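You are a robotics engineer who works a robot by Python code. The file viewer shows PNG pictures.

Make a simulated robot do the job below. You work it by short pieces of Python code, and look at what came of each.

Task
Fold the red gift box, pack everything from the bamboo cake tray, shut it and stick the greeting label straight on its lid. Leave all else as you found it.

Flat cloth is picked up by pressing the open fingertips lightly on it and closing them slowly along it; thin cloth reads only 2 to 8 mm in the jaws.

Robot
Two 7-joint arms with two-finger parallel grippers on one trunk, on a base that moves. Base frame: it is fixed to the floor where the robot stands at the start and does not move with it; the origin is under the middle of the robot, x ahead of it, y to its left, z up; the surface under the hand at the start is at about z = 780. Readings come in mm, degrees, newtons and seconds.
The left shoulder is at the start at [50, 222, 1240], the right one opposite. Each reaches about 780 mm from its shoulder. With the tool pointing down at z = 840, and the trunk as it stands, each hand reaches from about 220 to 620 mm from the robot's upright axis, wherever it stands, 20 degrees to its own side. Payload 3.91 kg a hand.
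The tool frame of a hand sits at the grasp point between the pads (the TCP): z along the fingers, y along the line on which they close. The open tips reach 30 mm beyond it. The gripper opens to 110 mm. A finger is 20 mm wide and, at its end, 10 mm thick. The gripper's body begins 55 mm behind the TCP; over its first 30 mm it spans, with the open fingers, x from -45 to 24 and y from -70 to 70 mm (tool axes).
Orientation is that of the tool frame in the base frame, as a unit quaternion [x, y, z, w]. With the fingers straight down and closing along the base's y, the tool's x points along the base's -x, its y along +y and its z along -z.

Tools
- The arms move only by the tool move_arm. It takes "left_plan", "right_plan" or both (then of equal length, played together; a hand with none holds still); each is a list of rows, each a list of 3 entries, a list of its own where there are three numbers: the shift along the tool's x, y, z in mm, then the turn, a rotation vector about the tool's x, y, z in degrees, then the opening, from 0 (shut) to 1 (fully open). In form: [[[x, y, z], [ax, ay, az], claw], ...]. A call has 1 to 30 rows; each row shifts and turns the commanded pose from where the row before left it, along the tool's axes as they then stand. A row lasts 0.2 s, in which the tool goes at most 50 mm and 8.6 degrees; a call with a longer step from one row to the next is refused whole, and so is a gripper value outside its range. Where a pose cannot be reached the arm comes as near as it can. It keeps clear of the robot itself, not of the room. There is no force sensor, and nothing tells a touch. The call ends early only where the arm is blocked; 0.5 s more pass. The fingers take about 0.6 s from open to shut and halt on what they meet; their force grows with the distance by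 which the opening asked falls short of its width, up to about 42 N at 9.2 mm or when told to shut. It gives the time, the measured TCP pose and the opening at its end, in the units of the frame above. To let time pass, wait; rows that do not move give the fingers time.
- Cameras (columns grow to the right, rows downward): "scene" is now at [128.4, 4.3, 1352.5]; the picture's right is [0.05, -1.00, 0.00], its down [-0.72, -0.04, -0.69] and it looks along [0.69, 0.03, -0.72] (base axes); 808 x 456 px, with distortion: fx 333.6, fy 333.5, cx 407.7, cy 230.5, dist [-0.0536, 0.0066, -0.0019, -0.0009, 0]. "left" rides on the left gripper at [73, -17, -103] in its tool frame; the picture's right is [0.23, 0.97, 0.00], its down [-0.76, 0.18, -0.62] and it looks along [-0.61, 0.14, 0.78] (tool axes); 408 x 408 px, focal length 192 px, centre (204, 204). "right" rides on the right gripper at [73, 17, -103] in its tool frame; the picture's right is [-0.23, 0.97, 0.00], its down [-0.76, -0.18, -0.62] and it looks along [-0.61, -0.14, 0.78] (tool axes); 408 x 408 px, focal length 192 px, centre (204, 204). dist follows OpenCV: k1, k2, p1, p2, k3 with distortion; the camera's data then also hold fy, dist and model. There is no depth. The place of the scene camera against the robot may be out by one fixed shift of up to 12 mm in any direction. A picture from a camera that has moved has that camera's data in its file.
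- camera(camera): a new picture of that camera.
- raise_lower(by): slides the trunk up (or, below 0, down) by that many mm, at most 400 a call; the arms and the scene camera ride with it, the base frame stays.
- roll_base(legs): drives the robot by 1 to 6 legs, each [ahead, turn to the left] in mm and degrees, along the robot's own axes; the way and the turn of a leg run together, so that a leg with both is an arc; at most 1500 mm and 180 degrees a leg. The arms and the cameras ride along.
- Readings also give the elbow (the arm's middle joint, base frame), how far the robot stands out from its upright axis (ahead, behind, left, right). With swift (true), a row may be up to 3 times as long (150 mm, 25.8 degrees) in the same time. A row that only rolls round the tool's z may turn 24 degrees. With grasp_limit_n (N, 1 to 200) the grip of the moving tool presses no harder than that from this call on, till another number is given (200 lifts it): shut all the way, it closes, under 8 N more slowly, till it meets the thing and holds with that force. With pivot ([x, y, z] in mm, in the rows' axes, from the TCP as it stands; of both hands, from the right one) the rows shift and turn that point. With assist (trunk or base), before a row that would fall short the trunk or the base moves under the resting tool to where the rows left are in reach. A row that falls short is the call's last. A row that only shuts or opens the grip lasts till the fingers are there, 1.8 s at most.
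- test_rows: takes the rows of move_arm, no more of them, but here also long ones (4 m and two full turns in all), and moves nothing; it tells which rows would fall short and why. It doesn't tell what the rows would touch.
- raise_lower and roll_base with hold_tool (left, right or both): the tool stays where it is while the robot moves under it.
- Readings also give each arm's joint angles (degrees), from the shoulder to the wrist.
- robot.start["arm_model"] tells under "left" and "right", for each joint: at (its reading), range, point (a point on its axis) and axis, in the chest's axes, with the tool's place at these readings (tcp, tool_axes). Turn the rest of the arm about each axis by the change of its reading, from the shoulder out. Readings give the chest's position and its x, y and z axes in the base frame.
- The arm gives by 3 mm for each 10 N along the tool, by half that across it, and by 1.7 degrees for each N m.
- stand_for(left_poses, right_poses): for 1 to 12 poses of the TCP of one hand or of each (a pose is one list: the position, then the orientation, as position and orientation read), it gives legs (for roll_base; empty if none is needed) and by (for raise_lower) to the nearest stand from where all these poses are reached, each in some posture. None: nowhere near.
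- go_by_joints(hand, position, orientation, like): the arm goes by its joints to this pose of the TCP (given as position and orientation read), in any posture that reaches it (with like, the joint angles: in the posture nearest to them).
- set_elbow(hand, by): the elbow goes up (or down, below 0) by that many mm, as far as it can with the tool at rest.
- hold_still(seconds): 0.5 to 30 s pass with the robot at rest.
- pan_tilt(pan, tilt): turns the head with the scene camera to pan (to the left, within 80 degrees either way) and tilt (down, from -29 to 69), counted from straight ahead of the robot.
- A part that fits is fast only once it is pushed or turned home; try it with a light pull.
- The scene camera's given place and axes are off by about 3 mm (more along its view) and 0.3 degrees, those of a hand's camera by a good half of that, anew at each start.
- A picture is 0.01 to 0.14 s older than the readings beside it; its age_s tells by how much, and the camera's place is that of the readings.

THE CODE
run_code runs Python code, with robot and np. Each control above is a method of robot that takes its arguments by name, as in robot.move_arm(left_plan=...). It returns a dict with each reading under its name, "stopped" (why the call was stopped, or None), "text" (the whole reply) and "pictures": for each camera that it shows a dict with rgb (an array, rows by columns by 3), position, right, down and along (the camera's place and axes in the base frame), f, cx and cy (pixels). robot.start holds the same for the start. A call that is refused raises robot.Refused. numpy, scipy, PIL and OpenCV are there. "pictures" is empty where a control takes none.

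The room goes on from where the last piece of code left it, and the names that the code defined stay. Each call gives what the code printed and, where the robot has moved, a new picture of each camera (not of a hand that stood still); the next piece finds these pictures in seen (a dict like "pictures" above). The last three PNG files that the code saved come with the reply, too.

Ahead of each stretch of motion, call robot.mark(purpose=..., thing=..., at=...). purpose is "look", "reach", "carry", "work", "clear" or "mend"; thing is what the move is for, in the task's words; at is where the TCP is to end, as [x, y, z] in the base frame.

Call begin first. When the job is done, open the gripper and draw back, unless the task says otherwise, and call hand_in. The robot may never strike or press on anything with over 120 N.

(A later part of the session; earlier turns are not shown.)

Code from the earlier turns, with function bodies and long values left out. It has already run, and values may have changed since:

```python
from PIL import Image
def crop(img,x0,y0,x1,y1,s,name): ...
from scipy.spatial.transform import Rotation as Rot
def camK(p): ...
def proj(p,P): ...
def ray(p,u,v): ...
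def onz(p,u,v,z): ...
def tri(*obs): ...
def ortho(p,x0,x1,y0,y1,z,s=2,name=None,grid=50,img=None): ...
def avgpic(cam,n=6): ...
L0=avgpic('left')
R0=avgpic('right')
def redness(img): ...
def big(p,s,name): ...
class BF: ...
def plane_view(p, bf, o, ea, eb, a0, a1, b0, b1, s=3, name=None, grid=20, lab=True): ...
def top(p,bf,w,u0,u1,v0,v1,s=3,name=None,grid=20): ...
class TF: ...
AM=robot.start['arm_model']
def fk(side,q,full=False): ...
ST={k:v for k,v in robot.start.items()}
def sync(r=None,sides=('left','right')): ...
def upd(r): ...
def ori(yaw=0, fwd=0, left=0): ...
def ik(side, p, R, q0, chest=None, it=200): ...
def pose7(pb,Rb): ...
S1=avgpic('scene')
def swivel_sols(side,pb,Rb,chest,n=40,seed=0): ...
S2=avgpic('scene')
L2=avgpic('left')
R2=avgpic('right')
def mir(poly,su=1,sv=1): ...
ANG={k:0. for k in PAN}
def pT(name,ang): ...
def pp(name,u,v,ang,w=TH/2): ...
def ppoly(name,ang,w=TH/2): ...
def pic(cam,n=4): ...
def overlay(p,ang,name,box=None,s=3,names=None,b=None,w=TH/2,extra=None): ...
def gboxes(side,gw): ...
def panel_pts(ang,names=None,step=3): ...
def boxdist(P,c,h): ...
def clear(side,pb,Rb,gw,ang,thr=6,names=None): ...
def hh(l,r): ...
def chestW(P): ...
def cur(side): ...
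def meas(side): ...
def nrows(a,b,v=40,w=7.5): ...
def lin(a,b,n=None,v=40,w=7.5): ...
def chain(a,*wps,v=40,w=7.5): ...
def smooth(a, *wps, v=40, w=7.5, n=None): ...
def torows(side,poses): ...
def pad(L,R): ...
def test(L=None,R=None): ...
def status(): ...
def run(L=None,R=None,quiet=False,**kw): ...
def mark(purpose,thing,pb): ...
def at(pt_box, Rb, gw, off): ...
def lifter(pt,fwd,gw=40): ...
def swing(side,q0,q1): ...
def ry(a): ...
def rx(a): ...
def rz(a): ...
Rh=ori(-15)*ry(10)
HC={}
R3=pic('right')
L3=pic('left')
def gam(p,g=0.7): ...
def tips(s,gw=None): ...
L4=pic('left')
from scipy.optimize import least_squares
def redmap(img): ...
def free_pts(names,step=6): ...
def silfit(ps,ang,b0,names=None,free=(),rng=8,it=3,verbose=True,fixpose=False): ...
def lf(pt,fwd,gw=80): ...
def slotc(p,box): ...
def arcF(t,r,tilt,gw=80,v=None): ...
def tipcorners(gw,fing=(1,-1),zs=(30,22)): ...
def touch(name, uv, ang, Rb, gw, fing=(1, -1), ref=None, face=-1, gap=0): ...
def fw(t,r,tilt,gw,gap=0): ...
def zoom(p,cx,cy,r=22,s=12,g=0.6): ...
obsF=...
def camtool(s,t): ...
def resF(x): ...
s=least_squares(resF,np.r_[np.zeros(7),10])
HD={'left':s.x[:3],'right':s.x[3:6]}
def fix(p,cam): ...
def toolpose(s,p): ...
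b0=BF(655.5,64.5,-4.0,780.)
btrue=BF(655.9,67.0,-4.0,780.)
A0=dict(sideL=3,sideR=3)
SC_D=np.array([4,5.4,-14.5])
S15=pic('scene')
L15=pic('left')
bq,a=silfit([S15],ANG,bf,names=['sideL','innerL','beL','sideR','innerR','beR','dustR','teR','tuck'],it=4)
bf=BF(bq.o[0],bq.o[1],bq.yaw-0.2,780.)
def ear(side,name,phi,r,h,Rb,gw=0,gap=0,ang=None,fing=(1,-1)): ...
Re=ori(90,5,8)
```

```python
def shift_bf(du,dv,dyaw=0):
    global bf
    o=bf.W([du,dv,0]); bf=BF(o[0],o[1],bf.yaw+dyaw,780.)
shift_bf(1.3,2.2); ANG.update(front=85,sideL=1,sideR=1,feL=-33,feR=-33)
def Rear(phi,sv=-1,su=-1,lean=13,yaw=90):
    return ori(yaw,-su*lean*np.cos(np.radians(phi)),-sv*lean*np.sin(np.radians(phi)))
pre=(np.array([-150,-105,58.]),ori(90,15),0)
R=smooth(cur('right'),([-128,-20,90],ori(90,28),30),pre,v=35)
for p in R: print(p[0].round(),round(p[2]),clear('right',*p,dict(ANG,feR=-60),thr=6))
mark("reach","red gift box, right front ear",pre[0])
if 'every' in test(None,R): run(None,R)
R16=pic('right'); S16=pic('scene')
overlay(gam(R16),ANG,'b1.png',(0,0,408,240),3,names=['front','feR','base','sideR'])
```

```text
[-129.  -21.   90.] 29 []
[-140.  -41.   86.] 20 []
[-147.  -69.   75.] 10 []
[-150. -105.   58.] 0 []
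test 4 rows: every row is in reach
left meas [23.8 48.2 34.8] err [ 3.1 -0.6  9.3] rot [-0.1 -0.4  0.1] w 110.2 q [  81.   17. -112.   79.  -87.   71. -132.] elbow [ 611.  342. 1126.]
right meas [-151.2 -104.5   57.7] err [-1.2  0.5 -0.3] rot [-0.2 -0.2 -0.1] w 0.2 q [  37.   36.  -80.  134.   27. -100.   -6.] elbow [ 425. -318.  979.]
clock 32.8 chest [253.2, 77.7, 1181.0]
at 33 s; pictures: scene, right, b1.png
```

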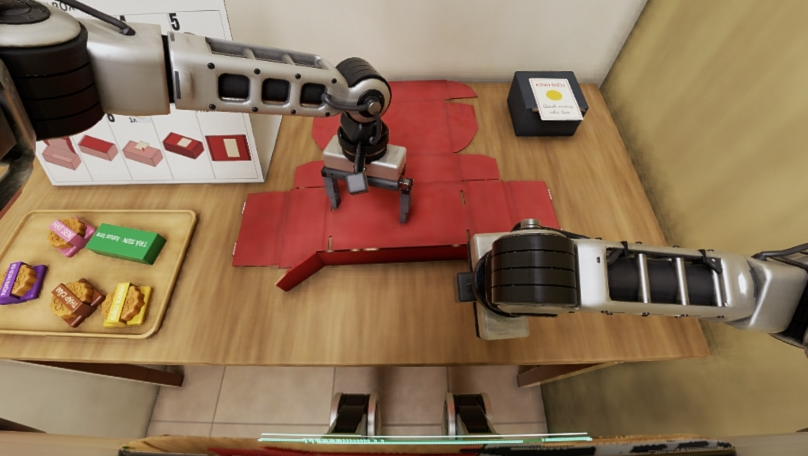

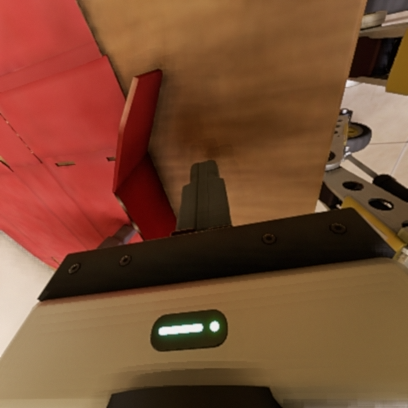

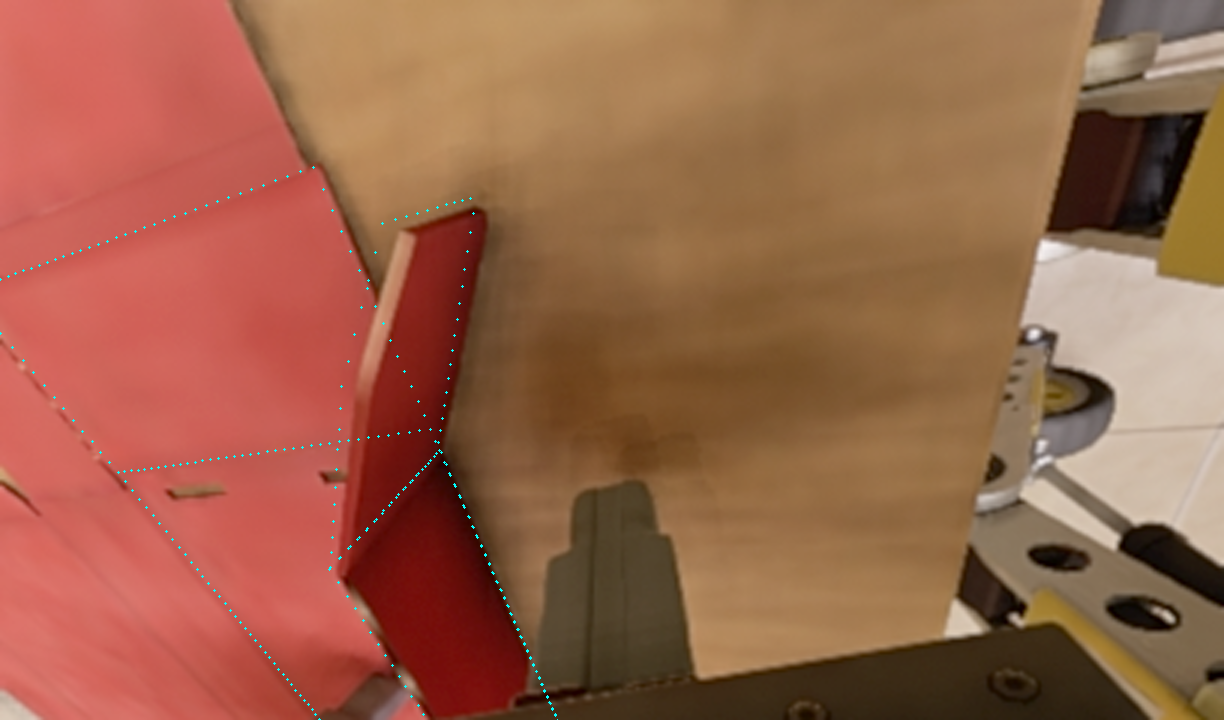

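```python
print(ST['stands out'])
R0f=fix(R0,'right')
print('table corner',onz(R0f,124,72,780).round(),onz(R0f,178,232,780).round())
S1f=fix(S1,'scene')
for uv in [(513,360),(516,430),(509,300)]: print('wall foot',onz(S1f,*uv,0).round())
def simq(side,poses,q0=None,verbose=True,chest=None):
    q=np.array(q0 if q0 is not None else ST[side+'_joint angles'],float); out=[]
    for p in poses:
        q,ep,er,el=ik(side,bf.W(p[0]),bf.R*p[1],q,chest); out.append((q.copy(),ep,er,el))
        if verbose: print(np.round(p[0]),q.round(),round(ep,1),round(er,1),el.round())
    return out
simq('right',R,[42,14,-88,123,10,-108,-2])
ANG['feR']=-37
Rr=[ear('right','feR',phi,50,25,Rear(phi)) for phi in (-45,-25,0,25,50,75,100,120,137,150)]
o=simq('right',Rr)
crop(S16['rgb'],560,60,808,420,3,'b2.png')
```

```text
[514.0, 293.0, 360.0, 441.0]
table corner [ 406. -368.  780.] [ 697. -392.  780.]
wall foot [ 311. -392.    0.]
wall foot [  78. -370.    0.]
wall foot [ 547. -410.    0.]
[-129.  -21.   90.] [  40.   16.  -86.  128.   15. -110.   -2.] 0.0 0.0 [ 468. -228.  960.]
[-140.  -41.   86.] [  39.   20.  -84.  131.   19. -110.   -3.] 0.0 0.0 [ 458. -248.  960.]
[-147.  -69.   75.] [  37.   27.  -81.  133.   23. -106.   -4.] 0.0 0.0 [ 443. -279.  965.]
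[-150. -105.   58.] [  36.   36.  -79.  134.   27. -100.   -7.] 0.0 0.0 [ 423. -318.  978.]
[-130. -137.   47.] [  40.   36.  -79.  127.   36. -104.  -12.] 0.0 0.0 [ 438. -318.  990.]
[-117. -149.   48.] [ 40.  41. -77. 128.  35. -98. -14.] 0.0 0.0 [ 426. -339. 1001.]
[ -97. -166.   50.] [ 40.  47. -73. 128.  38. -88. -19.] 0.0 0.0 [ 410. -364. 1018.]
[ -75. -175.   52.] [ 40.  50. -70. 124.  46. -80. -24.] 0.0 0.0 [ 405. -375. 1029.]
[ -56. -164.   53.] [ 42.  48. -68. 118.  54. -78. -29.] 0.0 0.0 [ 416. -368. 1028.]
[ -40. -148.   55.] [ 45.  43. -67. 111.  61. -79. -33.] 0.0 0.0 [ 436. -352. 1024.]
[ -24. -126.   56.] [ 48.  36. -67. 102.  67. -83. -36.] 0.0 0.0 [ 463. -325. 1020.]
[ -23. -108.   55.] [ 50.  31. -68.  98.  69. -87. -35.] 0.0 0.0 [ 480. -304. 1018.]
[-30. -95.  54.] [ 51.  28. -70.  96.  69. -91. -33.] 0.0 0.0 [ 490. -288. 1016.]
[-37. -87.  53.] [ 52.  26. -71.  95.  69. -93. -31.] 0.0 0.0 [ 496. -278. 1015.]
at 33 s; pictures: b2.png
```

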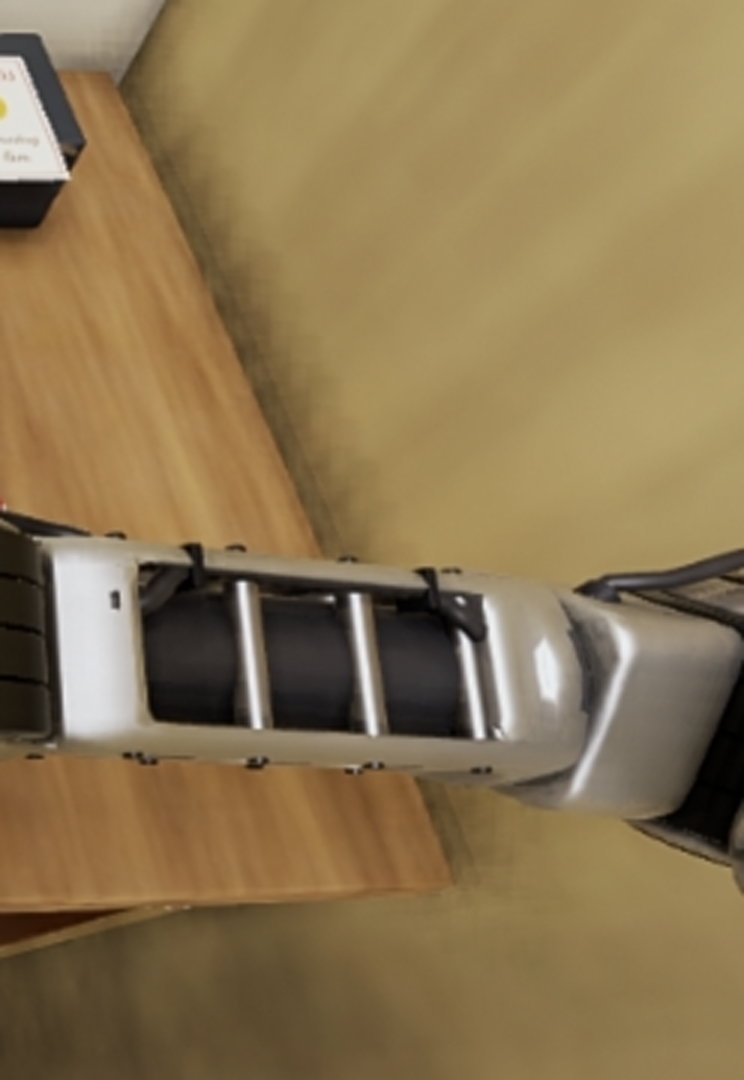

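```python
def wallgap(el): return (el[1]+363.5+0.085*el[0])*0.996-61
def swivel(side,p,q0,chest=None,steps=np.arange(-40,41,5)):
    # walk the null space both ways from the IK solution
    q,ep,er,el=ik(side,bf.W(p[0]),bf.R*p[1],q0,chest); res=[(q.copy(),el,ep)]
    for sgn in (1,-1):
        qq=q.copy(); prev=None; acc=[]
        for k in range(40):
            t,T,pts,axs=fk(side,qq,True); J=np.vstack([np.cross(axs,t-pts).T/300,axs.T]); n=np.linalg.svd(J)[2][-1]
            if prev is None: n=n*sgn*np.sign(n[0]-n[2])
            elif n@prev<0: n=-n
            prev=n; qn=qq+4*n; rg=np.array(AM[side]['range'])
            if ((qn<rg[:,0])|(qn>rg[:,1])).any(): break
            qq,ep,er,el=ik(side,bf.W(p[0]),bf.R*p[1],qn,chest); acc.append((qq.copy(),el,ep))
        res=res+acc if sgn==1 else acc[::-1]+res
    return res
def sideL(pt,tilt,gw=80,sv=-1): return at(pt,ori(0,0,-sv*tilt),gw,[0,sv*gw/2,30])
poses={'now':cur('right'),'ear0':ear('right','feR',15,50,25,Rear(15)),'ear0b':ear('right','feR',15,50,25,ori(90,15,-12)),'backear':sideL([105,-190,0],3),'side':sideL([0,-270,0],3),'side60':sideL([0,-215,100],25,40),'sidetop':sideL([0,-130,135],30,30)}
for zc in (1180,1240):
    ch=(np.array([253.2,77.5,zc]),-4.7); print('chest',zc)
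    for k,p in poses.items():
        r_=swivel('right',p,[37,36,-80,134,27,-100,-6],ch)
        print(k,[(int(e[2]),int(wallgap(e)),int(q[5]),int(q[1])) for q,e,ep in r_[::3]][:8],'...',[(int(e[2]),int(wallgap(e))) for q,e,ep in r_[-1:]])
```

```text
chest 1180
now [(924, 292, -98, -21), (908, 259, -101, -14), (896, 227, -104, -7), (888, 196, -107, -1), (885, 166, -108, 4), (885, 138, -109, 9), (888, 113, -110, 15), (895, 91, -110, 19)] ... [(1246, 170)]
ear0 [(899, 277, -106, -19), (889, 244, -107, -12), (883, 211, -108, -6), (881, 178, -108, 0), (883, 145, -108, 7), (889, 114, -107, 13), (898, 84, -105, 19), (910, 56, -102, 25)] ... [(1225, 29)]
ear0b [(906, 293, -98, -22), (894, 259, -102, -15), (886, 226, -105, -8), (882, 194, -108, -1), (882, 164, -110, 4), (885, 136, -111, 9), (892, 109, -112, 15), (901, 86, -112, 20)] ... [(1241, 115)]
backear [(978, 287, -98, -22), (969, 270, -100, -18), (963, 251, -101, -14), (959, 232, -102, -10), (958, 213, -102, -6), (960, 194, -101, -2), (964, 176, -100, 1), (970, 158, -98, 5)] ... [(1191, 146)]
side [(928, 285, -109, -22), (917, 261, -111, -17), (908, 236, -113, -12), (903, 210, -114, -6), (901, 184, -114, -1), (902, 158, -113, 4), (906, 132, -112, 9), (913, 106, -110, 14)] ... [(1217, 31)]
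side60 [(941, 66, -114, 22), (955, 40, -109, 28), (973, 16, -103, 34), (993, -3, -97, 39), (1014, -20, -92, 44), (1035, -34, -87, 48), (1056, -44, -82, 51), (1075, -51, -77, 53)] ... [(1255, -24)]
sidetop [(941, 103, -114, 15), (954, 76, -108, 21), (971, 51, -102, 27), (990, 29, -96, 32), (1011, 10, -91, 36), (1033, -4, -85, 40), (1055, -16, -80, 43), (1077, -24, -75, 46)] ... [(1261, 0)]
chest 1240
now [(990, 292, -84, -21), (975, 258, -87, -14), (963, 223, -90, -7), (954, 190, -93, 0), (950, 159, -94, 5), (949, 130, -96, 11), (951, 104, -96, 16), (957, 81, -96, 21)] ... [(1231, 153)]
ear0 [(961, 281, -93, -20), (951, 248, -94, -13), (945, 214, -95, -6), (942, 179, -95, 0), (943, 146, -95, 7), (948, 114, -94, 13), (956, 84, -93, 19), (968, 57, -91, 25)] ... [(1235, 41)]
ear0b [(967, 287, -86, -21), (955, 254, -89, -14), (947, 220, -93, -7), (943, 188, -95, 0), (942, 157, -97, 5), (945, 128, -99, 11), (952, 101, -100, 16), (961, 78, -100, 21)] ... [(1238, 113)]
backear [(1037, 284, -86, -22), (1029, 270, -88, -19), (1022, 254, -89, -15), (1018, 238, -90, -11), (1016, 221, -90, -8), (1016, 205, -90, -4), (1018, 189, -89, 0), (1023, 173, -88, 2)] ... [(1199, 162)]
side [(981, 281, -98, -21), (971, 258, -100, -16), (963, 233, -102, -11), (958, 208, -103, -6), (956, 181, -103, 0), (957, 155, -102, 4), (961, 129, -101, 10), (969, 104, -99, 15)] ... [(1236, 52)]
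side60 [(971, 117, -114, 11), (979, 90, -110, 17), (990, 64, -105, 23), (1004, 39, -100, 28), (1021, 17, -95, 34), (1040, -1, -89, 39), (1060, -17, -84, 43), (1080, -29, -79, 47)] ... [(1287, -8)]
sidetop [(972, 151, -114, 5), (978, 123, -110, 11), (987, 95, -105, 17), (1001, 69, -100, 22), (1017, 46, -94, 28), (1036, 25, -88, 33), (1056, 9, -83, 37), (1077, -4, -78, 40)] ... [(1293, 14)]
at 33 s; pictures: none, as the robot has not moved
```

```python
mark("reach","red gift box, right front ear",cur('right')[0])
r=robot.raise_lower(by=59,hold_tool='both'); upd(r); print(r['stopped'],ST['stands out']); status()
r=robot.set_elbow(hand='right',by=-50); upd(r); print(r['text']); status()
```

```text
None [515.0, 293.0, 343.0, 441.0]
left meas [23.8 48.2 34.8] err [ 3.1 -0.6  9.3] rot [ 0.  -0.3  0. ] w 110.2 q [  75.   13. -115.   70.  -88.   66. -136.] elbow [ 607.  321. 1149.]
right meas [-151.5 -104.6   56.7] err [-1.5  0.4 -1.3] rot [-0.4 -0.1  0.2] w 0.2 q [ 33.  36. -85. 126.  21. -90.  -8.] elbow [ 410. -319. 1023.]
clock 34.3 chest [253.4, 76.9, 1237.9]
clock: 35.4
left_position: [691.2, 113.3, 814.8]
left_orientation: [0.164, 0.983, 0.015, -0.083]
left_width: 110.2
left_joint angles: [74.4, 12.7, -114.7, 69.5, -88.0, 65.4, -136.1]
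left_elbow: [605.2, 318.2, 1155.6]
right_position: [513.4, -36.0, 838.0]
right_orientation: [-0.695, 0.707, -0.094, 0.09]
right_width: 0.2
right_joint angles: [9.9, 30.1, -61.0, 125.3, 10.0, -95.5, -27.6]
right_elbow: [331.6, -284.0, 976.7]
trunk travel left (down, up): [-481.0, 1.0]
robot x, y, heading: [251.2, 77.4, -4.7]
stands out: [515.0, 293.0, 343.0, 425.0]
chest position: [252.8, 77.7, 1240.5]
chest axes: [[0.9968, -0.0802, 0.001], [0.0802, 0.9968, 0.0], [-0.001, 0.0001, 1.0]]
head pan, tilt: [0.1, 60.1]
left meas [23.8 48.2 34.8] err [ 3.1 -0.6  9.3] rot [ 0.  -0.3  0. ] w 110.2 q [  74.   13. -115.   70.  -88.   65. -136.] elbow [ 605.  318. 1156.]
right meas [-150.8 -104.8   58. ] err [-0.8  0.2  0. ] rot [-0.2  0.   0.2] w 0.2 q [ 10.  30. -61. 125.  10. -96. -28.] elbow [ 332. -284.  977.]
clock 35.4 chest [252.8, 77.7, 1240.5]
at 35 s; pictures: scene
```

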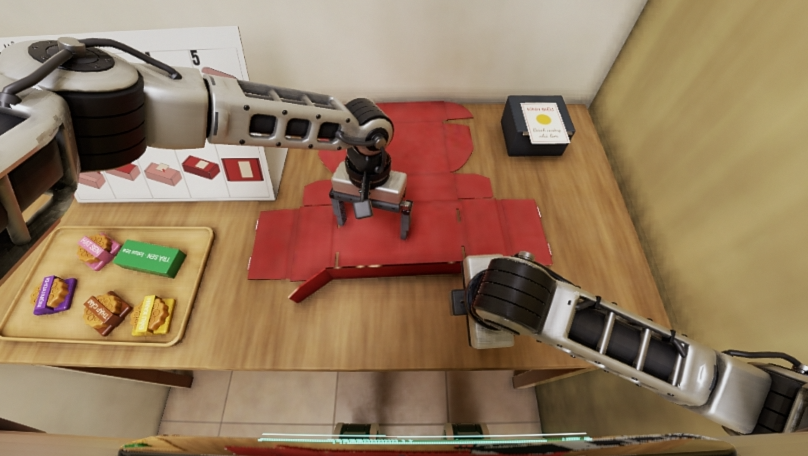

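```python
def simq(side,poses,q0=None,verbose=False,chest=None):
    q=np.array(q0 if q0 is not None else ST[side+'_joint angles'],float); out=[]
    for p in poses:
        q,ep,er,el=ik(side,bf.W(p[0]),bf.R*p[1],q,chest); out.append((q.copy(),ep,er,el))
        if verbose: print(np.round(p[0]),q.round(),round(ep,1),round(er,1),el.round())
    Q=np.array([o[0] for o in out])
    print(side,'wallgap',[int(wallgap(o[3])) for o in out] if side=='right' else '', 'maxerr',round(max(o[1] for o in out),1),'qmin',Q.min(0).round(),'qmax',Q.max(0).round(),'end',Q[-1].round())
    return out
o=simq('right',Rr)
def Rear2(phi): return ori(90,13*np.cos(np.radians(phi)),np.interp(phi,[-45,20,90,150],[-8,-8,3,6]))
Rr=[ear('right','feR',phi,50,25,Rear2(phi)) for phi in (-45,-25,0,25,50,75,100,120,137,150)]
o=simq('right',Rr)
for phi,p in zip((-45,-25,0,25,50,75,100,120,137,150),Rr): print(phi,p[0].round(),hh(meas('left'),p),clear('right',*p,dict(ANG,feR=phi),thr=4))
```

```text
right wallgap [50, 31, 9, 2, 13, 32, 61, 82, 97, 107] maxerr 0.0 qmin [  14.   17.  -60.   87.   15. -103.  -49.] qmax [ 33.  39. -46. 119.  50. -82. -32.] end [ 33.  17. -52.  87.  49. -99. -44.]
right wallgap [46, 37, 30, 31, 43, 62, 87, 104, 114, 117] maxerr 0.0 qmin [  15.   15.  -59.   87.   15. -102.  -47.] qmax [ 31.  33. -48. 119.  44. -95. -32.] end [  31.   15.  -48.   87.   44. -102.  -46.]
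-45 [-130. -137.   47.] (97.4, 'body', 'body') [('feR', 'f-1', 0.5), ('feR', 'F-1', 1.2)]
-25 [-117. -148.   48.] (98.8, 'body', 'body') [('feR', 'f-1', 0.3), ('feR', 'F-1', 0.8)]
0 [ -97. -162.   50.] (101.2, 'body', 'body') [('feR', 'f-1', 0.0), ('feR', 'F-1', -0.7)]
25 [ -75. -169.   53.] (100.0, 'body', 'body') [('feR', 'f-1', 0.3), ('feR', 'F-1', -2.4)]
50 [ -55. -158.   54.] (87.4, 'body', 'body') [('feR', 'f-1', -0.1), ('feR', 'F-1', -2.8)]
75 [ -40. -142.   56.] (69.2, 'body', 'body') [('feR', 'f+1', 2.8), ('feR', 'F+1', 2.8), ('feR', 'f-1', 0.1), ('feR', 'F-1', -0.9)]
100 [ -24. -122.   56.] (46.2, 'body', 'body') [('feR', 'f+1', 0.1), ('feR', 'F+1', 1.9), ('feR', 'f-1', 1.9)]
120 [ -23. -105.   56.] (29.9, 'body', 'body') [('feR', 'f+1', 0.5), ('feR', 'F+1', 2.7)]
137 [-30. -94.  54.] (20.3, 'body', 'body') [('feR', 'f+1', 0.6)]
150 [-37. -87.  53.] (16.0, 'body', 'body') [('feR', 'f+1', 0.4)]
at 35 s; pictures: none, as the robot has not moved
```

```python
def dens(a,poses,v=45,w=8): return chain(a,*poses,v=v,w=w)
Rr=[ear('right','feR',phi,50,25,Rear2(phi)) for phi in (-45,-25,0,25,50,75,100,120,137,148)]
R=dens(cur('right'),Rr)
mark("work","red gift box, right front ear",R[-1][0])
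if 'every' in test(None,R): run(None,R); S17=pic('scene'); R17=pic('right'); print(ST['stands out'])
hov=sideL([105,-197,14],3.5)
back=[ear('right','feR',phi,50,h,Rear2(phi)*rz(d)) for phi,h,d in ((125,25,0),(100,27,10),(75,30,20))]
R=dens(cur('right'),back); R+=smooth(R[-1],([15,-165,62],ori(45,5,0),10),([75,-165,55],ori(12,0,3),70),hov,v=35)
simq('right',R); print([clear('right',*p,dict(ANG,feR=85),thr=3) for p in R[4:]])
mark("reach","red gift box, right back ear",hov[0])
if 'every' in test(None,R): run(None,R)
R18=pic('right'); S18=pic('scene')
overlay(S17,dict(ANG,feR=148),'c1.png',(230,170,580,330),4,names=['front','feR','feL'])
overlay(S18,dict(ANG,feR=85),'c2.png',(230,170,580,330),4,names=['front','feR','feL'])
top(gam(R18),bf,2.5,-10,160,-230,-80,6,'c3.png',grid=10)
```

```text
test 11 rows: every row is in reach
left meas [23.8 48.1 34.8] err [ 3.2 -0.7  9.3] rot [ 0.  -0.3  0. ] w 110.2 q [  74.   13. -115.   70.  -88.   65. -136.] elbow [ 605.  318. 1156.]
right meas [-37.3 -86.8  53. ] err [-1.2  0.8 -0.6] rot [-0.3 -0.1  0. ] w 0.2 q [  31.   15.  -49.   87.   44. -102.  -46.] elbow [ 441. -218.  999.]
clock 38.0 chest [252.9, 77.6, 1240.5]
[515.0, 293.0, 343.0, 354.0]
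right wallgap [107, 98, 90, 81, 73, 76, 81, 87, 98, 109, 119, 130, 141, 153, 168] maxerr 0.0 qmin [  24.    4.  -49.   57.   22. -100.  -47.] qmax [ 40.  23. -26. 102.  42. -91.  16.] end [ 40.   4. -26.  57.  22. -91.  16.]
[[], [], [], [], [], [], [], [], [], [], []]
test 15 rows: every row is in reach
left meas [23.8 48.1 34.8] err [ 3.2 -0.7  9.3] rot [ 0.  -0.3  0. ] w 110.2 q [  74.   13. -115.   70.  -88.   65. -136.] elbow [ 605.  318. 1156.]
right meas [ 104.7 -158.6   48. ] err [-0.3  0.3  1.6] rot [-0.2 -0.1 -0.1] w 79.8 q [ 40.   4. -26.  57.  22. -92.  17.] elbow [ 488. -177. 1023.]
clock 41.6 chest [252.8, 77.6, 1240.4]
at 42 s; pictures: scene, right, c1.png, c2.png, c3.png
```

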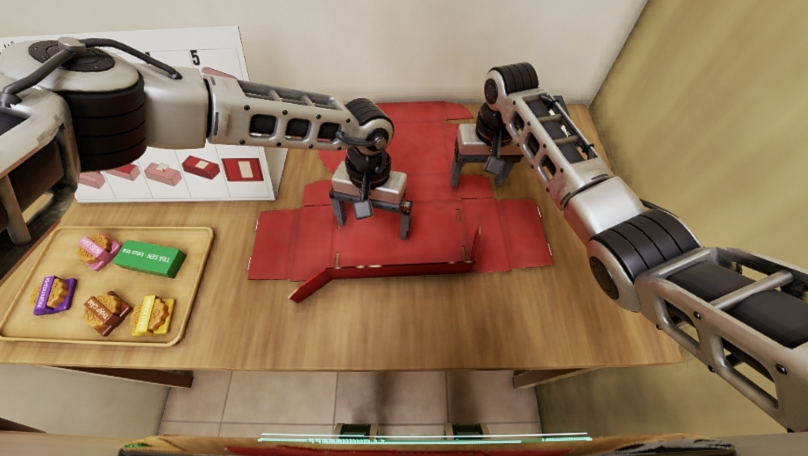

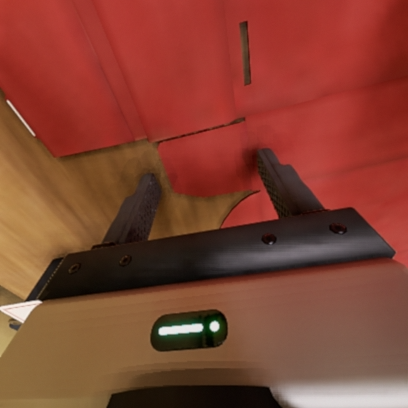

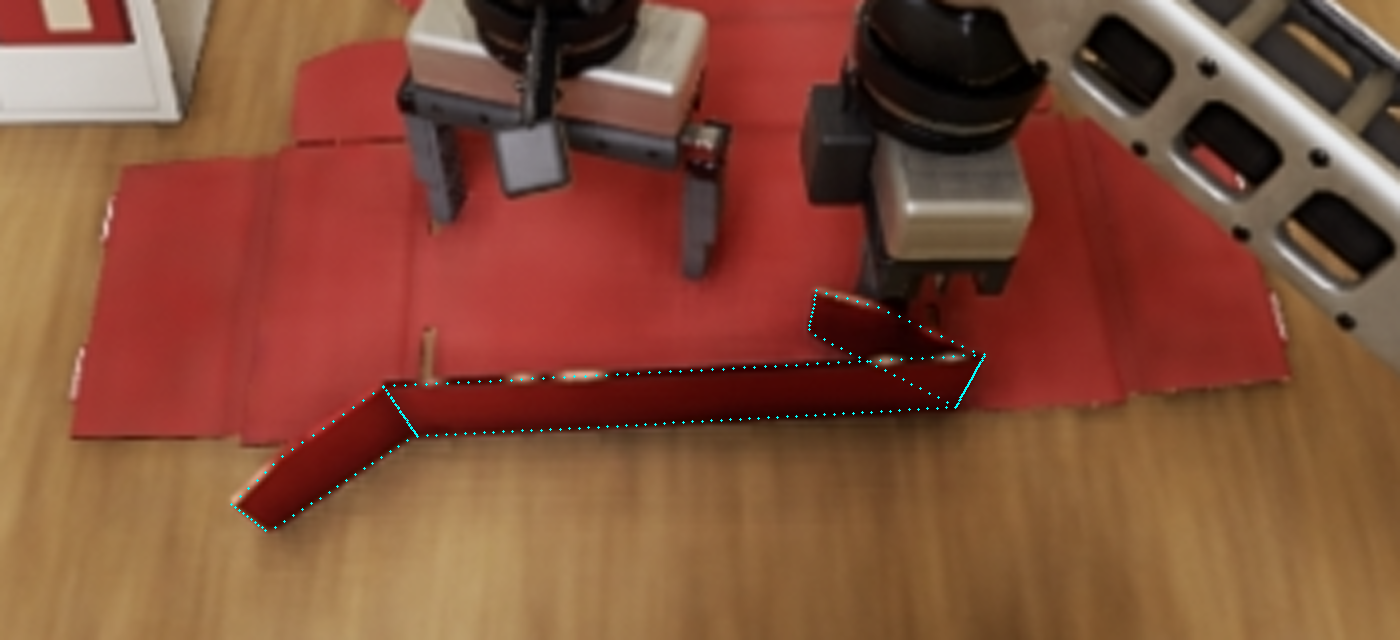

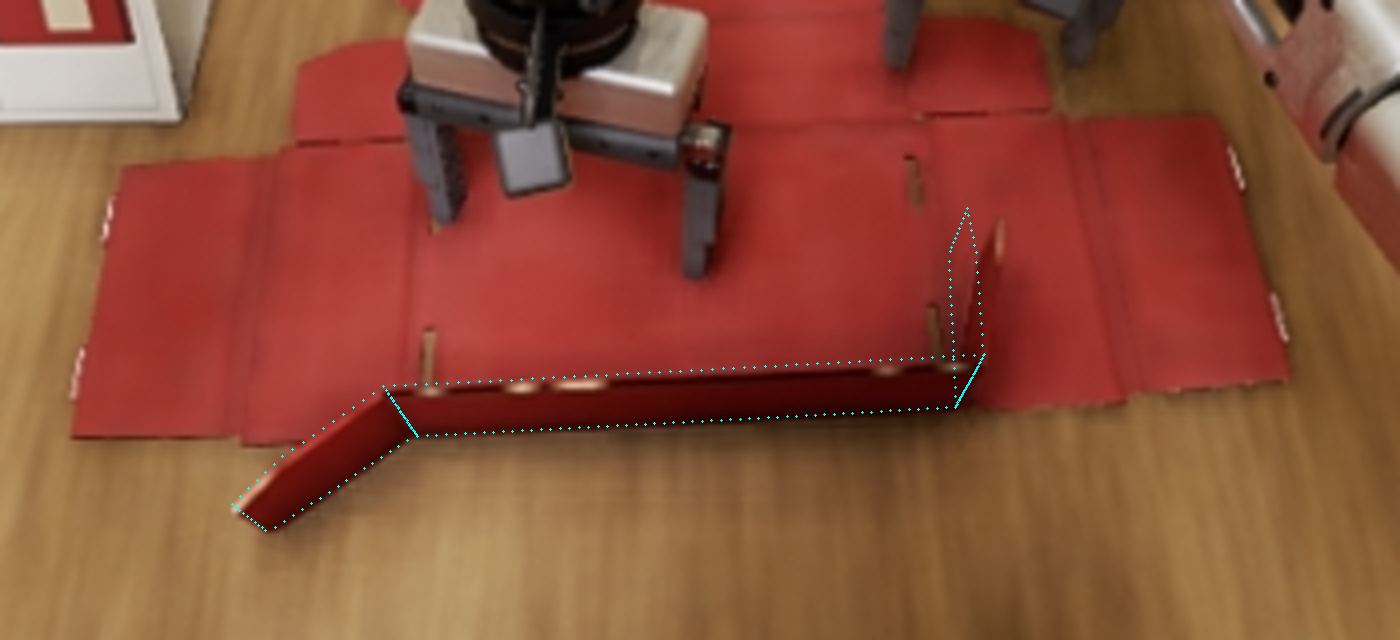

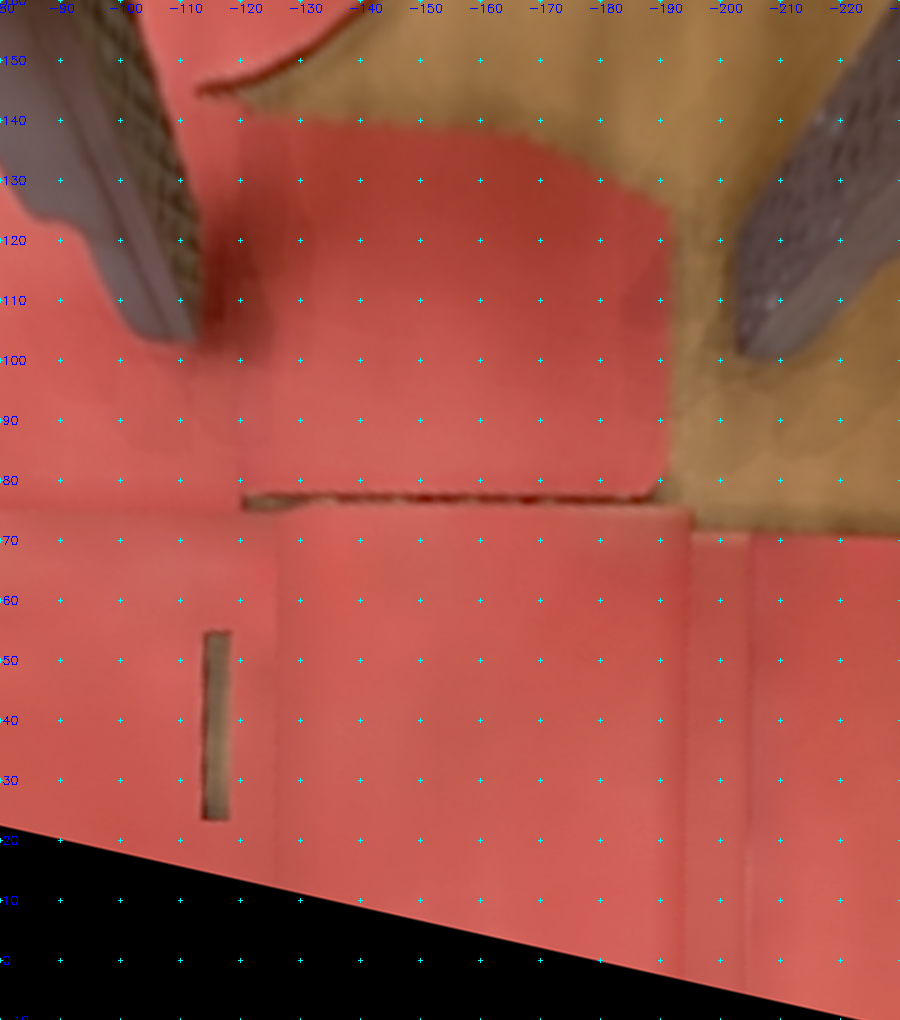

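```python
ANG.update(front=82,feR=75)
def arcE(t,r,tilt,gw,sv,u=105,vh=119.0): return sideL([u,sv*(vh+r*np.cos(np.radians(t))),1.0+r*np.sin(np.radians(t))],tilt,gw,sv)
mark("work","red gift box, right back ear",[105,-140,50])
R=[sideL([105,-195,4],3.5),sideL([105,-194,0.0],3.5),sideL([105,-190,0.0],3.5),sideL([105,-186,0.0],3.5),sideL([105,-185.3,2.5],3.5),sideL([105,-184.7,8],3.5),arcE(15,66,6,80,-1)]
run(None,R)
R19=pic('right'); S19=pic('scene')
overlay(gam(R19),dict(ANG,beR=14),'d1.png',(60,60,330,240),5,names=['beR'],b=BF(*bf.W([-1.5,-2.5,0])[:2],bf.yaw,780.))
```

```text
left meas [23.6 48.5 34.8] err [ 2.9 -0.3  9.3] rot [-0.1 -0.3  0.3] w 110.2 q [  74.   13. -115.   70.  -88.   66. -136.] elbow [ 605.  318. 1156.]
right meas [ 104.5 -149.3   53.3] err [-0.5 -3.2  1.2] rot [-1.1 -0.4  0.2] w 80.6 q [ 39.   3. -26.  58.  23. -92.  17.] elbow [ 488. -171. 1021.]
clock 43.5 chest [252.9, 77.2, 1240.5]
at 43 s; pictures: scene, right, d1.png
```

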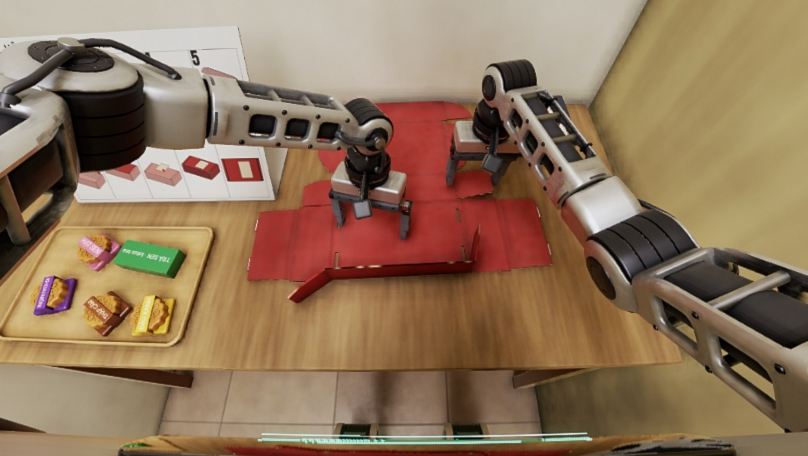

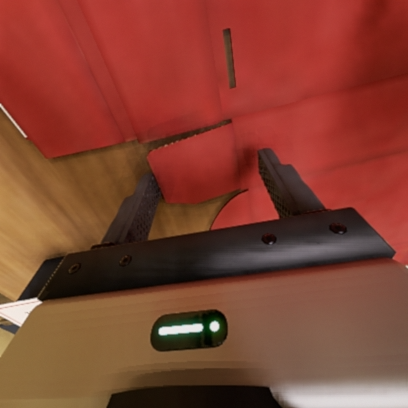

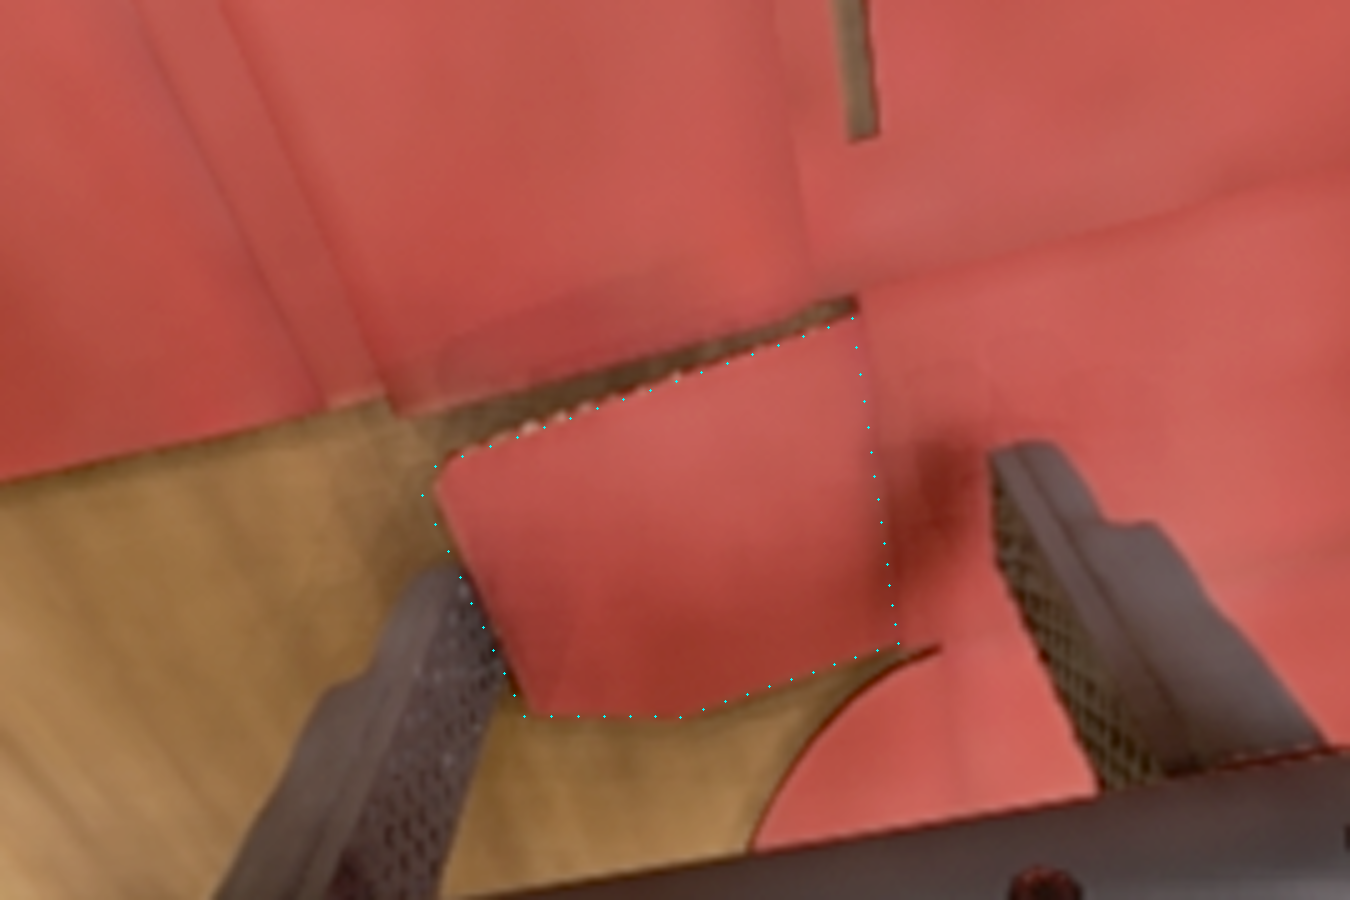

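```python
shift_bf(-1.0,-1.0)
def be(t,r,tilt,gw,sv=-1,gap=0,u=105): 
    n='beR' if sv<0 else 'beL'
    return touch(n,(u,sv*(116.5+r)),dict(ANG,**{n:t}),ori(0,0,-sv*tilt),gw,fing=(sv,),gap=gap)
R=[arcE(t,r,tl,80,-1,u=106,vh=118) for t,r,tl in [(25,66,10),(37,66,15),(50,66,20),(62,66,25),(72,65,28)]]
R2_=[be(85,62,31,62,u=106),be(100,61,34,45,u=106),be(116,60,36,30,u=106),be(132,59,38,26,u=106),be(146,58,38,26,u=106),be(157,58,38,26,u=106),be(165,58,38,26,u=106)]
simq('right',R+R2_); print([hh(meas('left'),p)[0] for p in R+R2_])
mark("work","red gift box, right back ear",R2_[-1][0])
if 'every' in test(None,R+R2_):
    run(None,R+R2_); R20=pic('right',1)
    overlay(gam(R20),dict(ANG,beR=165),'e1.png',(60,60,330,240),4,names=['beR'])
    run(None,[be(140,59,36,26,u=106),be(110,60,30,26,u=106),be(80,62,22,26,u=106),be(62,62,15,26,u=106)]); R21=pic('right')
    overlay(gam(R21),dict(ANG,beR=82),'e2.png',(60,40,330,240),4,names=['beR'])
```

```text
right wallgap [167, 164, 164, 165, 168, 170, 173, 177, 183, 190, 194, 197] maxerr 0.0 qmin [ 37.  -3. -23.  50.  27. -96.   4.] qmax [ 39.   4. -11.  65.  44. -84.  15.] end [ 38.  -3. -12.  50.  43. -84.   4.]
[66.2, 63.9, 57.5, 49.6, 43.5, 45.8, 47.1, 47.7, 45.3, 40.4, 31.8, 28.1]
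test 12 rows: every row is in reach
left meas [24.5 49.6 34.8] err [ 2.8 -0.2  9.3] rot [-0.1 -0.3  0.3] w 110.2 q [  74.   13. -115.   70.  -88.   65. -136.] elbow [ 605.  318. 1156.]
right meas [104.6 -60.5  55.7] err [-1.4  1.2  0.6] rot [-0.2 -0.4  0.2] w 25.5 q [ 37.  -3. -12.  51.  43. -84.   4.] elbow [ 480. -144. 1014.]
clock 46.2 chest [252.8, 77.7, 1240.5]
left meas [24.5 49.5 34.8] err [ 2.8 -0.3  9.3] rot [-0.1 -0.3  0.3] w 110.2 q [  74.   13. -115.   70.  -88.   66. -136.] elbow [ 605.  318. 1156.]
right meas [ 104.7 -141.2   83.7] err [-1.3 -0.5  2.1] rot [-0.3  0.2 -0. ] w 25.5 q [ 39.   4. -20.  63.  30. -96.  14.] elbow [ 483. -179. 1020.]
clock 47.4 chest [252.9, 77.7, 1240.5]
at 47 s; pictures: scene, right, e1.png, e2.png
```

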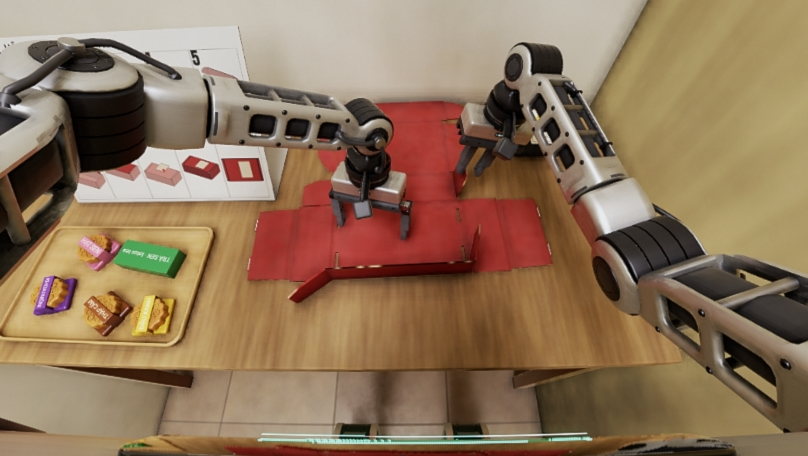

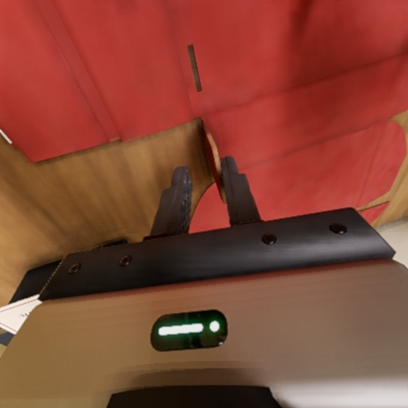

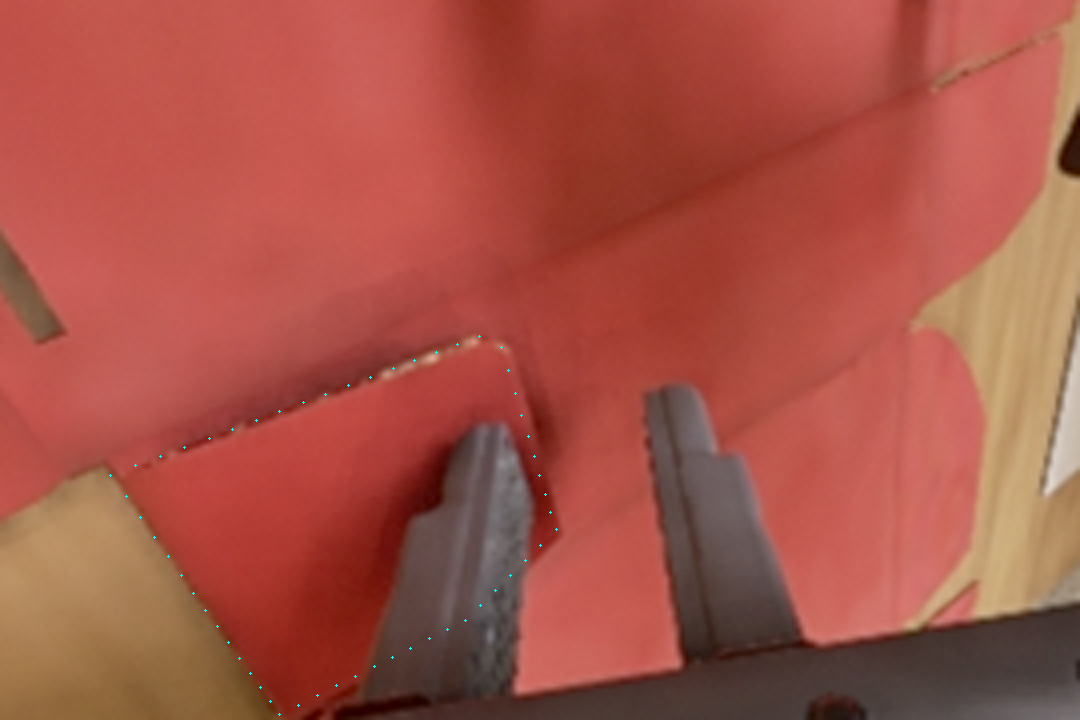

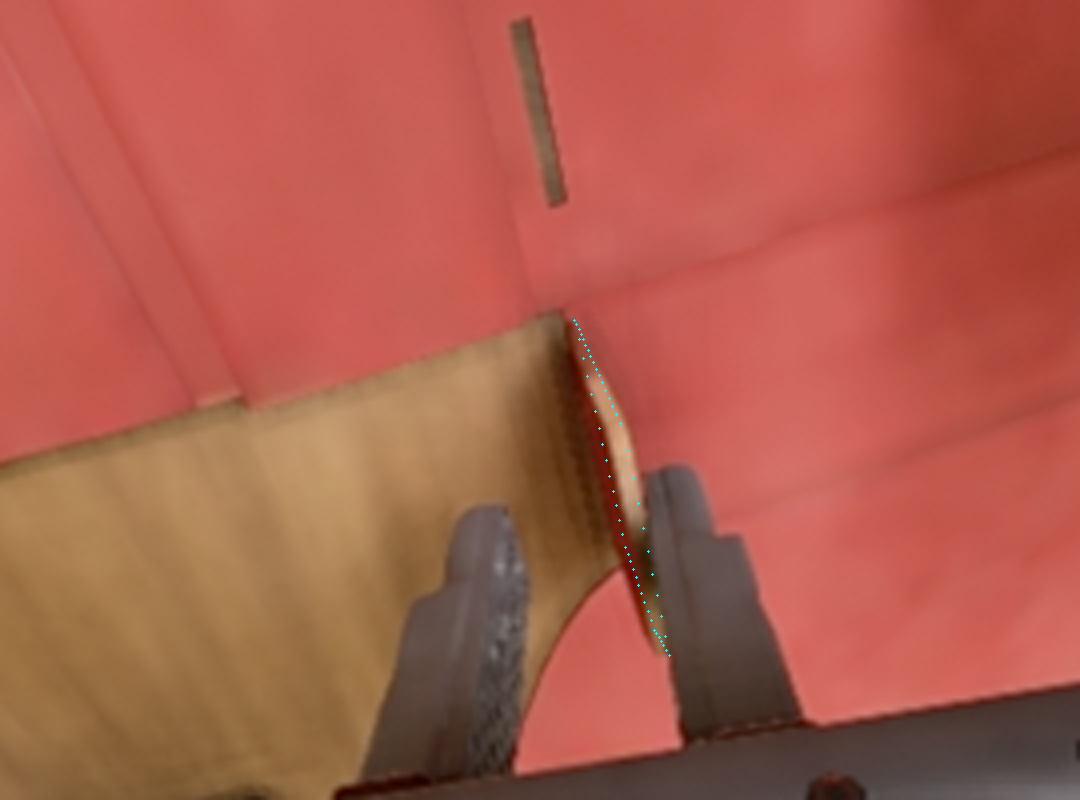

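```python
ANG.update(beR=81)
S21=pic('scene')
# sheet geometry
c,r_=ray(S21,239,26); P0=onz(S21,277,200,780); nrm=np.array([np.sin(np.radians(4)),np.cos(np.radians(4)),0]); P1=c+r_*((P0-c)@nrm)/(r_@nrm)
print('sheet',P0.round(),P1.round(),bf.B(P0).round(),bf.B(P1).round())
SH=(P0,P1)
def sheetgap(side,p):
    pts=np.array([SH[0]+(SH[1]-SH[0])*a+nrm*b for a in np.linspace(0,1,40) for b in np.linspace(0,150,20)]); Q=p[1].inv().apply(bf.B(pts)-p[0])
    return round(min(boxdist(Q,np.array(c),np.array(h)).min() for _,c,h in gboxes(side,p[2])))
RhR=ori(0,10)
holdR=at([20,-117,-5],RhR,110,[0,0,30])
R=smooth(cur('right'),([95,-135,112],ori(0,3,10),50),([45,-120,108],ori(0,8,2),100),(holdR[0]+[0,0,45],RhR,110),(holdR[0]+[0,0,16],RhR,110),v=35)+[(holdR[0]+[0,0,7],RhR,110),holdR]
for p in R: print(p[0].round(),round(p[2]),hh(meas('left'),p)[0],clear('right',*p,ANG,thr=3))
simq('right',R)
preL=(np.array([-148,112,58.]),ori(0,15),0)
L=smooth(cur('left'),([15,55,75],Rh,100),([-30,70,112],ori(-8,0),60),([-115,95,112],ori(0,12),10),preL,v=38)
for p in L: print(p[0].round(),round(p[2]),hh(p,holdR)[0],clear('left',*p,ANG,thr=5))
o=simq('left',L)
def RearL(phi): return ori(0,13*np.cos(np.radians(phi)),-np.interp(phi,[-45,20,90,150],[-5,3,10,8]))
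PH=(-42,-22,0,25,50,75,100,120,137,150,158)
Ll=[ear('left','feL',phi,52,25,RearL(phi)) for phi in PH]
simq('left',Ll,o[-1][0])
for phi,p in zip(PH,Ll): print(phi,p[0].round(),hh(p,holdR)[0],clear('left',*p,dict(ANG,feL=phi),thr=3))
```

```text
sheet [768. 302. 780.] [ 910.  292. 1042.] [ 97. 239.   0.] [240. 232. 262.]
[  95. -135.  112.] 50 64.8 []
[  65. -125.  110.] 81 32.6 []
[  35. -119.  103.] 103 19.5 []
[  15. -117.   73.] 109 20.9 []
[  15. -117.   41.] 110 11.5 []
[  15. -117.   32.] 110 11.1 [('base', 'f+1', -1.7), ('sideR', 'f-1', -2.7), ('table', 'f+1', 0.3), ('table', 'f-1', 0.3)]
[  15. -117.   25.] 110 10.7 [('base', 'f+1', -5.2), ('sideR', 'f-1', -5.7), ('table', 'f+1', -6.7), ('table', 'f-1', -6.7)]
right wallgap [162, 159, 153, 147, 147, 147, 148] maxerr 0.1 qmin [  18.    5.  -34.   74.   12. -104.   20.] qmax [ 37.   8. -23.  95.  26. -91.  30.] end [ 18.   8. -34.  88.  12. -91.  30.]
[18. 53. 61.] 103 17.7 []
[ 8. 58. 88.] 89 37.3 []
[-19.  67. 110.] 68 61.9 []
[-50.  76. 112.] 48 80.1 []
[-85.  85. 112.] 29 96.1 []
[-114.   95.  112.] 11 118.0 []
[-134.  104.   95.] 5 126.9 []
[-148.  112.   58.] 0 133.8 []
left wallgap  maxerr 0.0 qmin [  75.   16. -131.   76. -149.   63. -132.] qmax [  87.   31. -114.  132.  -87.   73.  -57.] end [  75.   30. -131.  129. -149.   72.  -57.]
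left wallgap  maxerr 0.1 qmin [  78.   24. -136.   94. -145.   39. -116.] qmax [  90.   44. -129.  125.  -80.   66.  -65.] end [  86.   24. -129.   94.  -80.   46. -115.]
-42 [-130.  142.   45.] 143.7 [('feL', 'f+1', 0.6), ('feL', 'F+1', -0.6)]
-22 [-117.  155.   47.] 152.0 [('feL', 'f+1', 0.3), ('feL', 'F+1', 0.8)]
0 [-98. 169.  50.] 162.4 [('feL', 'f+1', 0.1), ('feL', 'F+1', 2.7), ('feL', 'f-1', 0.1), ('feL', 'F-1', 2.7)]
25 [-76. 175.  53.] 167.6 [('feL', 'f-1', 0.1), ('feL', 'F-1', 0.7)]
50 [-56. 164.  55.] 158.1 [('feL', 'f-1', 0.4), ('feL', 'F-1', -0.9)]
75 [-42. 145.  58.] 142.4 [('feL', 'f-1', 0.5), ('feL', 'F-1', -0.9)]
100 [-20. 124.  59.] 120.9 [('feL', 'f-1', 0.2), ('feL', 'F-1', 1.3)]
120 [-22. 106.  58.] 101.5 [('feL', 'f-1', 0.2)]
137 [-29.  93.  56.] 87.8 [('feL', 'f-1', 0.4)]
150 [-38.  85.  55.] 79.1 [('feL', 'f-1', 0.7)]
158 [-43.  81.  54.] 74.7 [('feL', 'f-1', 0.3)]
at 47 s; pictures: none, as the robot has not moved
```

```python
holdR=at([20,-123,-5],RhR,110,[0,0,30])
R=smooth(cur('right'),([95,-137,112],ori(0,3,10),50),([45,-126,108],ori(0,8,2),100),(holdR[0]+[0,0,45],RhR,110),(holdR[0]+[0,0,16],RhR,110),v=35)+[(holdR[0]+[0,0,7],RhR,110),holdR]
mark("reach","red gift box, floor panel",holdR[0])
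if 'every' in test(None,R):
    run(None,R)
    mark("reach","red gift box, left front ear",preL[0])
    if 'every' in test(L):
        run(L); S22=pic('scene'); L22=pic('left')
        overlay(S22,ANG,'f1.png',(230,150,580,330),4,names=['front','feR','feL','base','beR','sideL'])
        overlay(L22,ANG,'f2.png',(0,0,408,240),3,names=['front','feL','base','sideL'])
```

```text
test 7 rows: every row is in reach
left meas [24.4 49.6 34.8] err [ 2.7 -0.2  9.3] rot [-0.2 -0.5  0.3] w 110.2 q [  74.   13. -115.   69.  -88.   65. -136.] elbow [ 605.  318. 1156.]
right meas [  12.9 -122.2   34.4] err [-1.9  0.8  9.9] rot [ 0.1  0.  -0. ] w 109.7 q [ 18.   8. -33.  90.  12. -92.  29.] elbow [ 392. -192.  964.]
clock 49.1 chest [251.2, 77.3, 1240.1]
test 8 rows: every row is in reach
left meas [-148.9  111.4   61.7] err [-0.9 -0.6  3.7] rot [-0.4 -0.1 -0. ] w 0.0 q [  74.   31. -130.  130. -149.   73.  -58.] elbow [ 581.  413. 1153.]
right meas [  13.  -122.2   34.4] err [-1.8  0.8  9.9] rot [0.1 0.1 0.1] w 109.7 q [ 18.   8. -33.  90.  12. -92.  29.] elbow [ 392. -192.  964.]
clock 51.2 chest [251.7, 77.3, 1239.7]
at 51 s; pictures: scene, right, left, f1.png, f2.png
```

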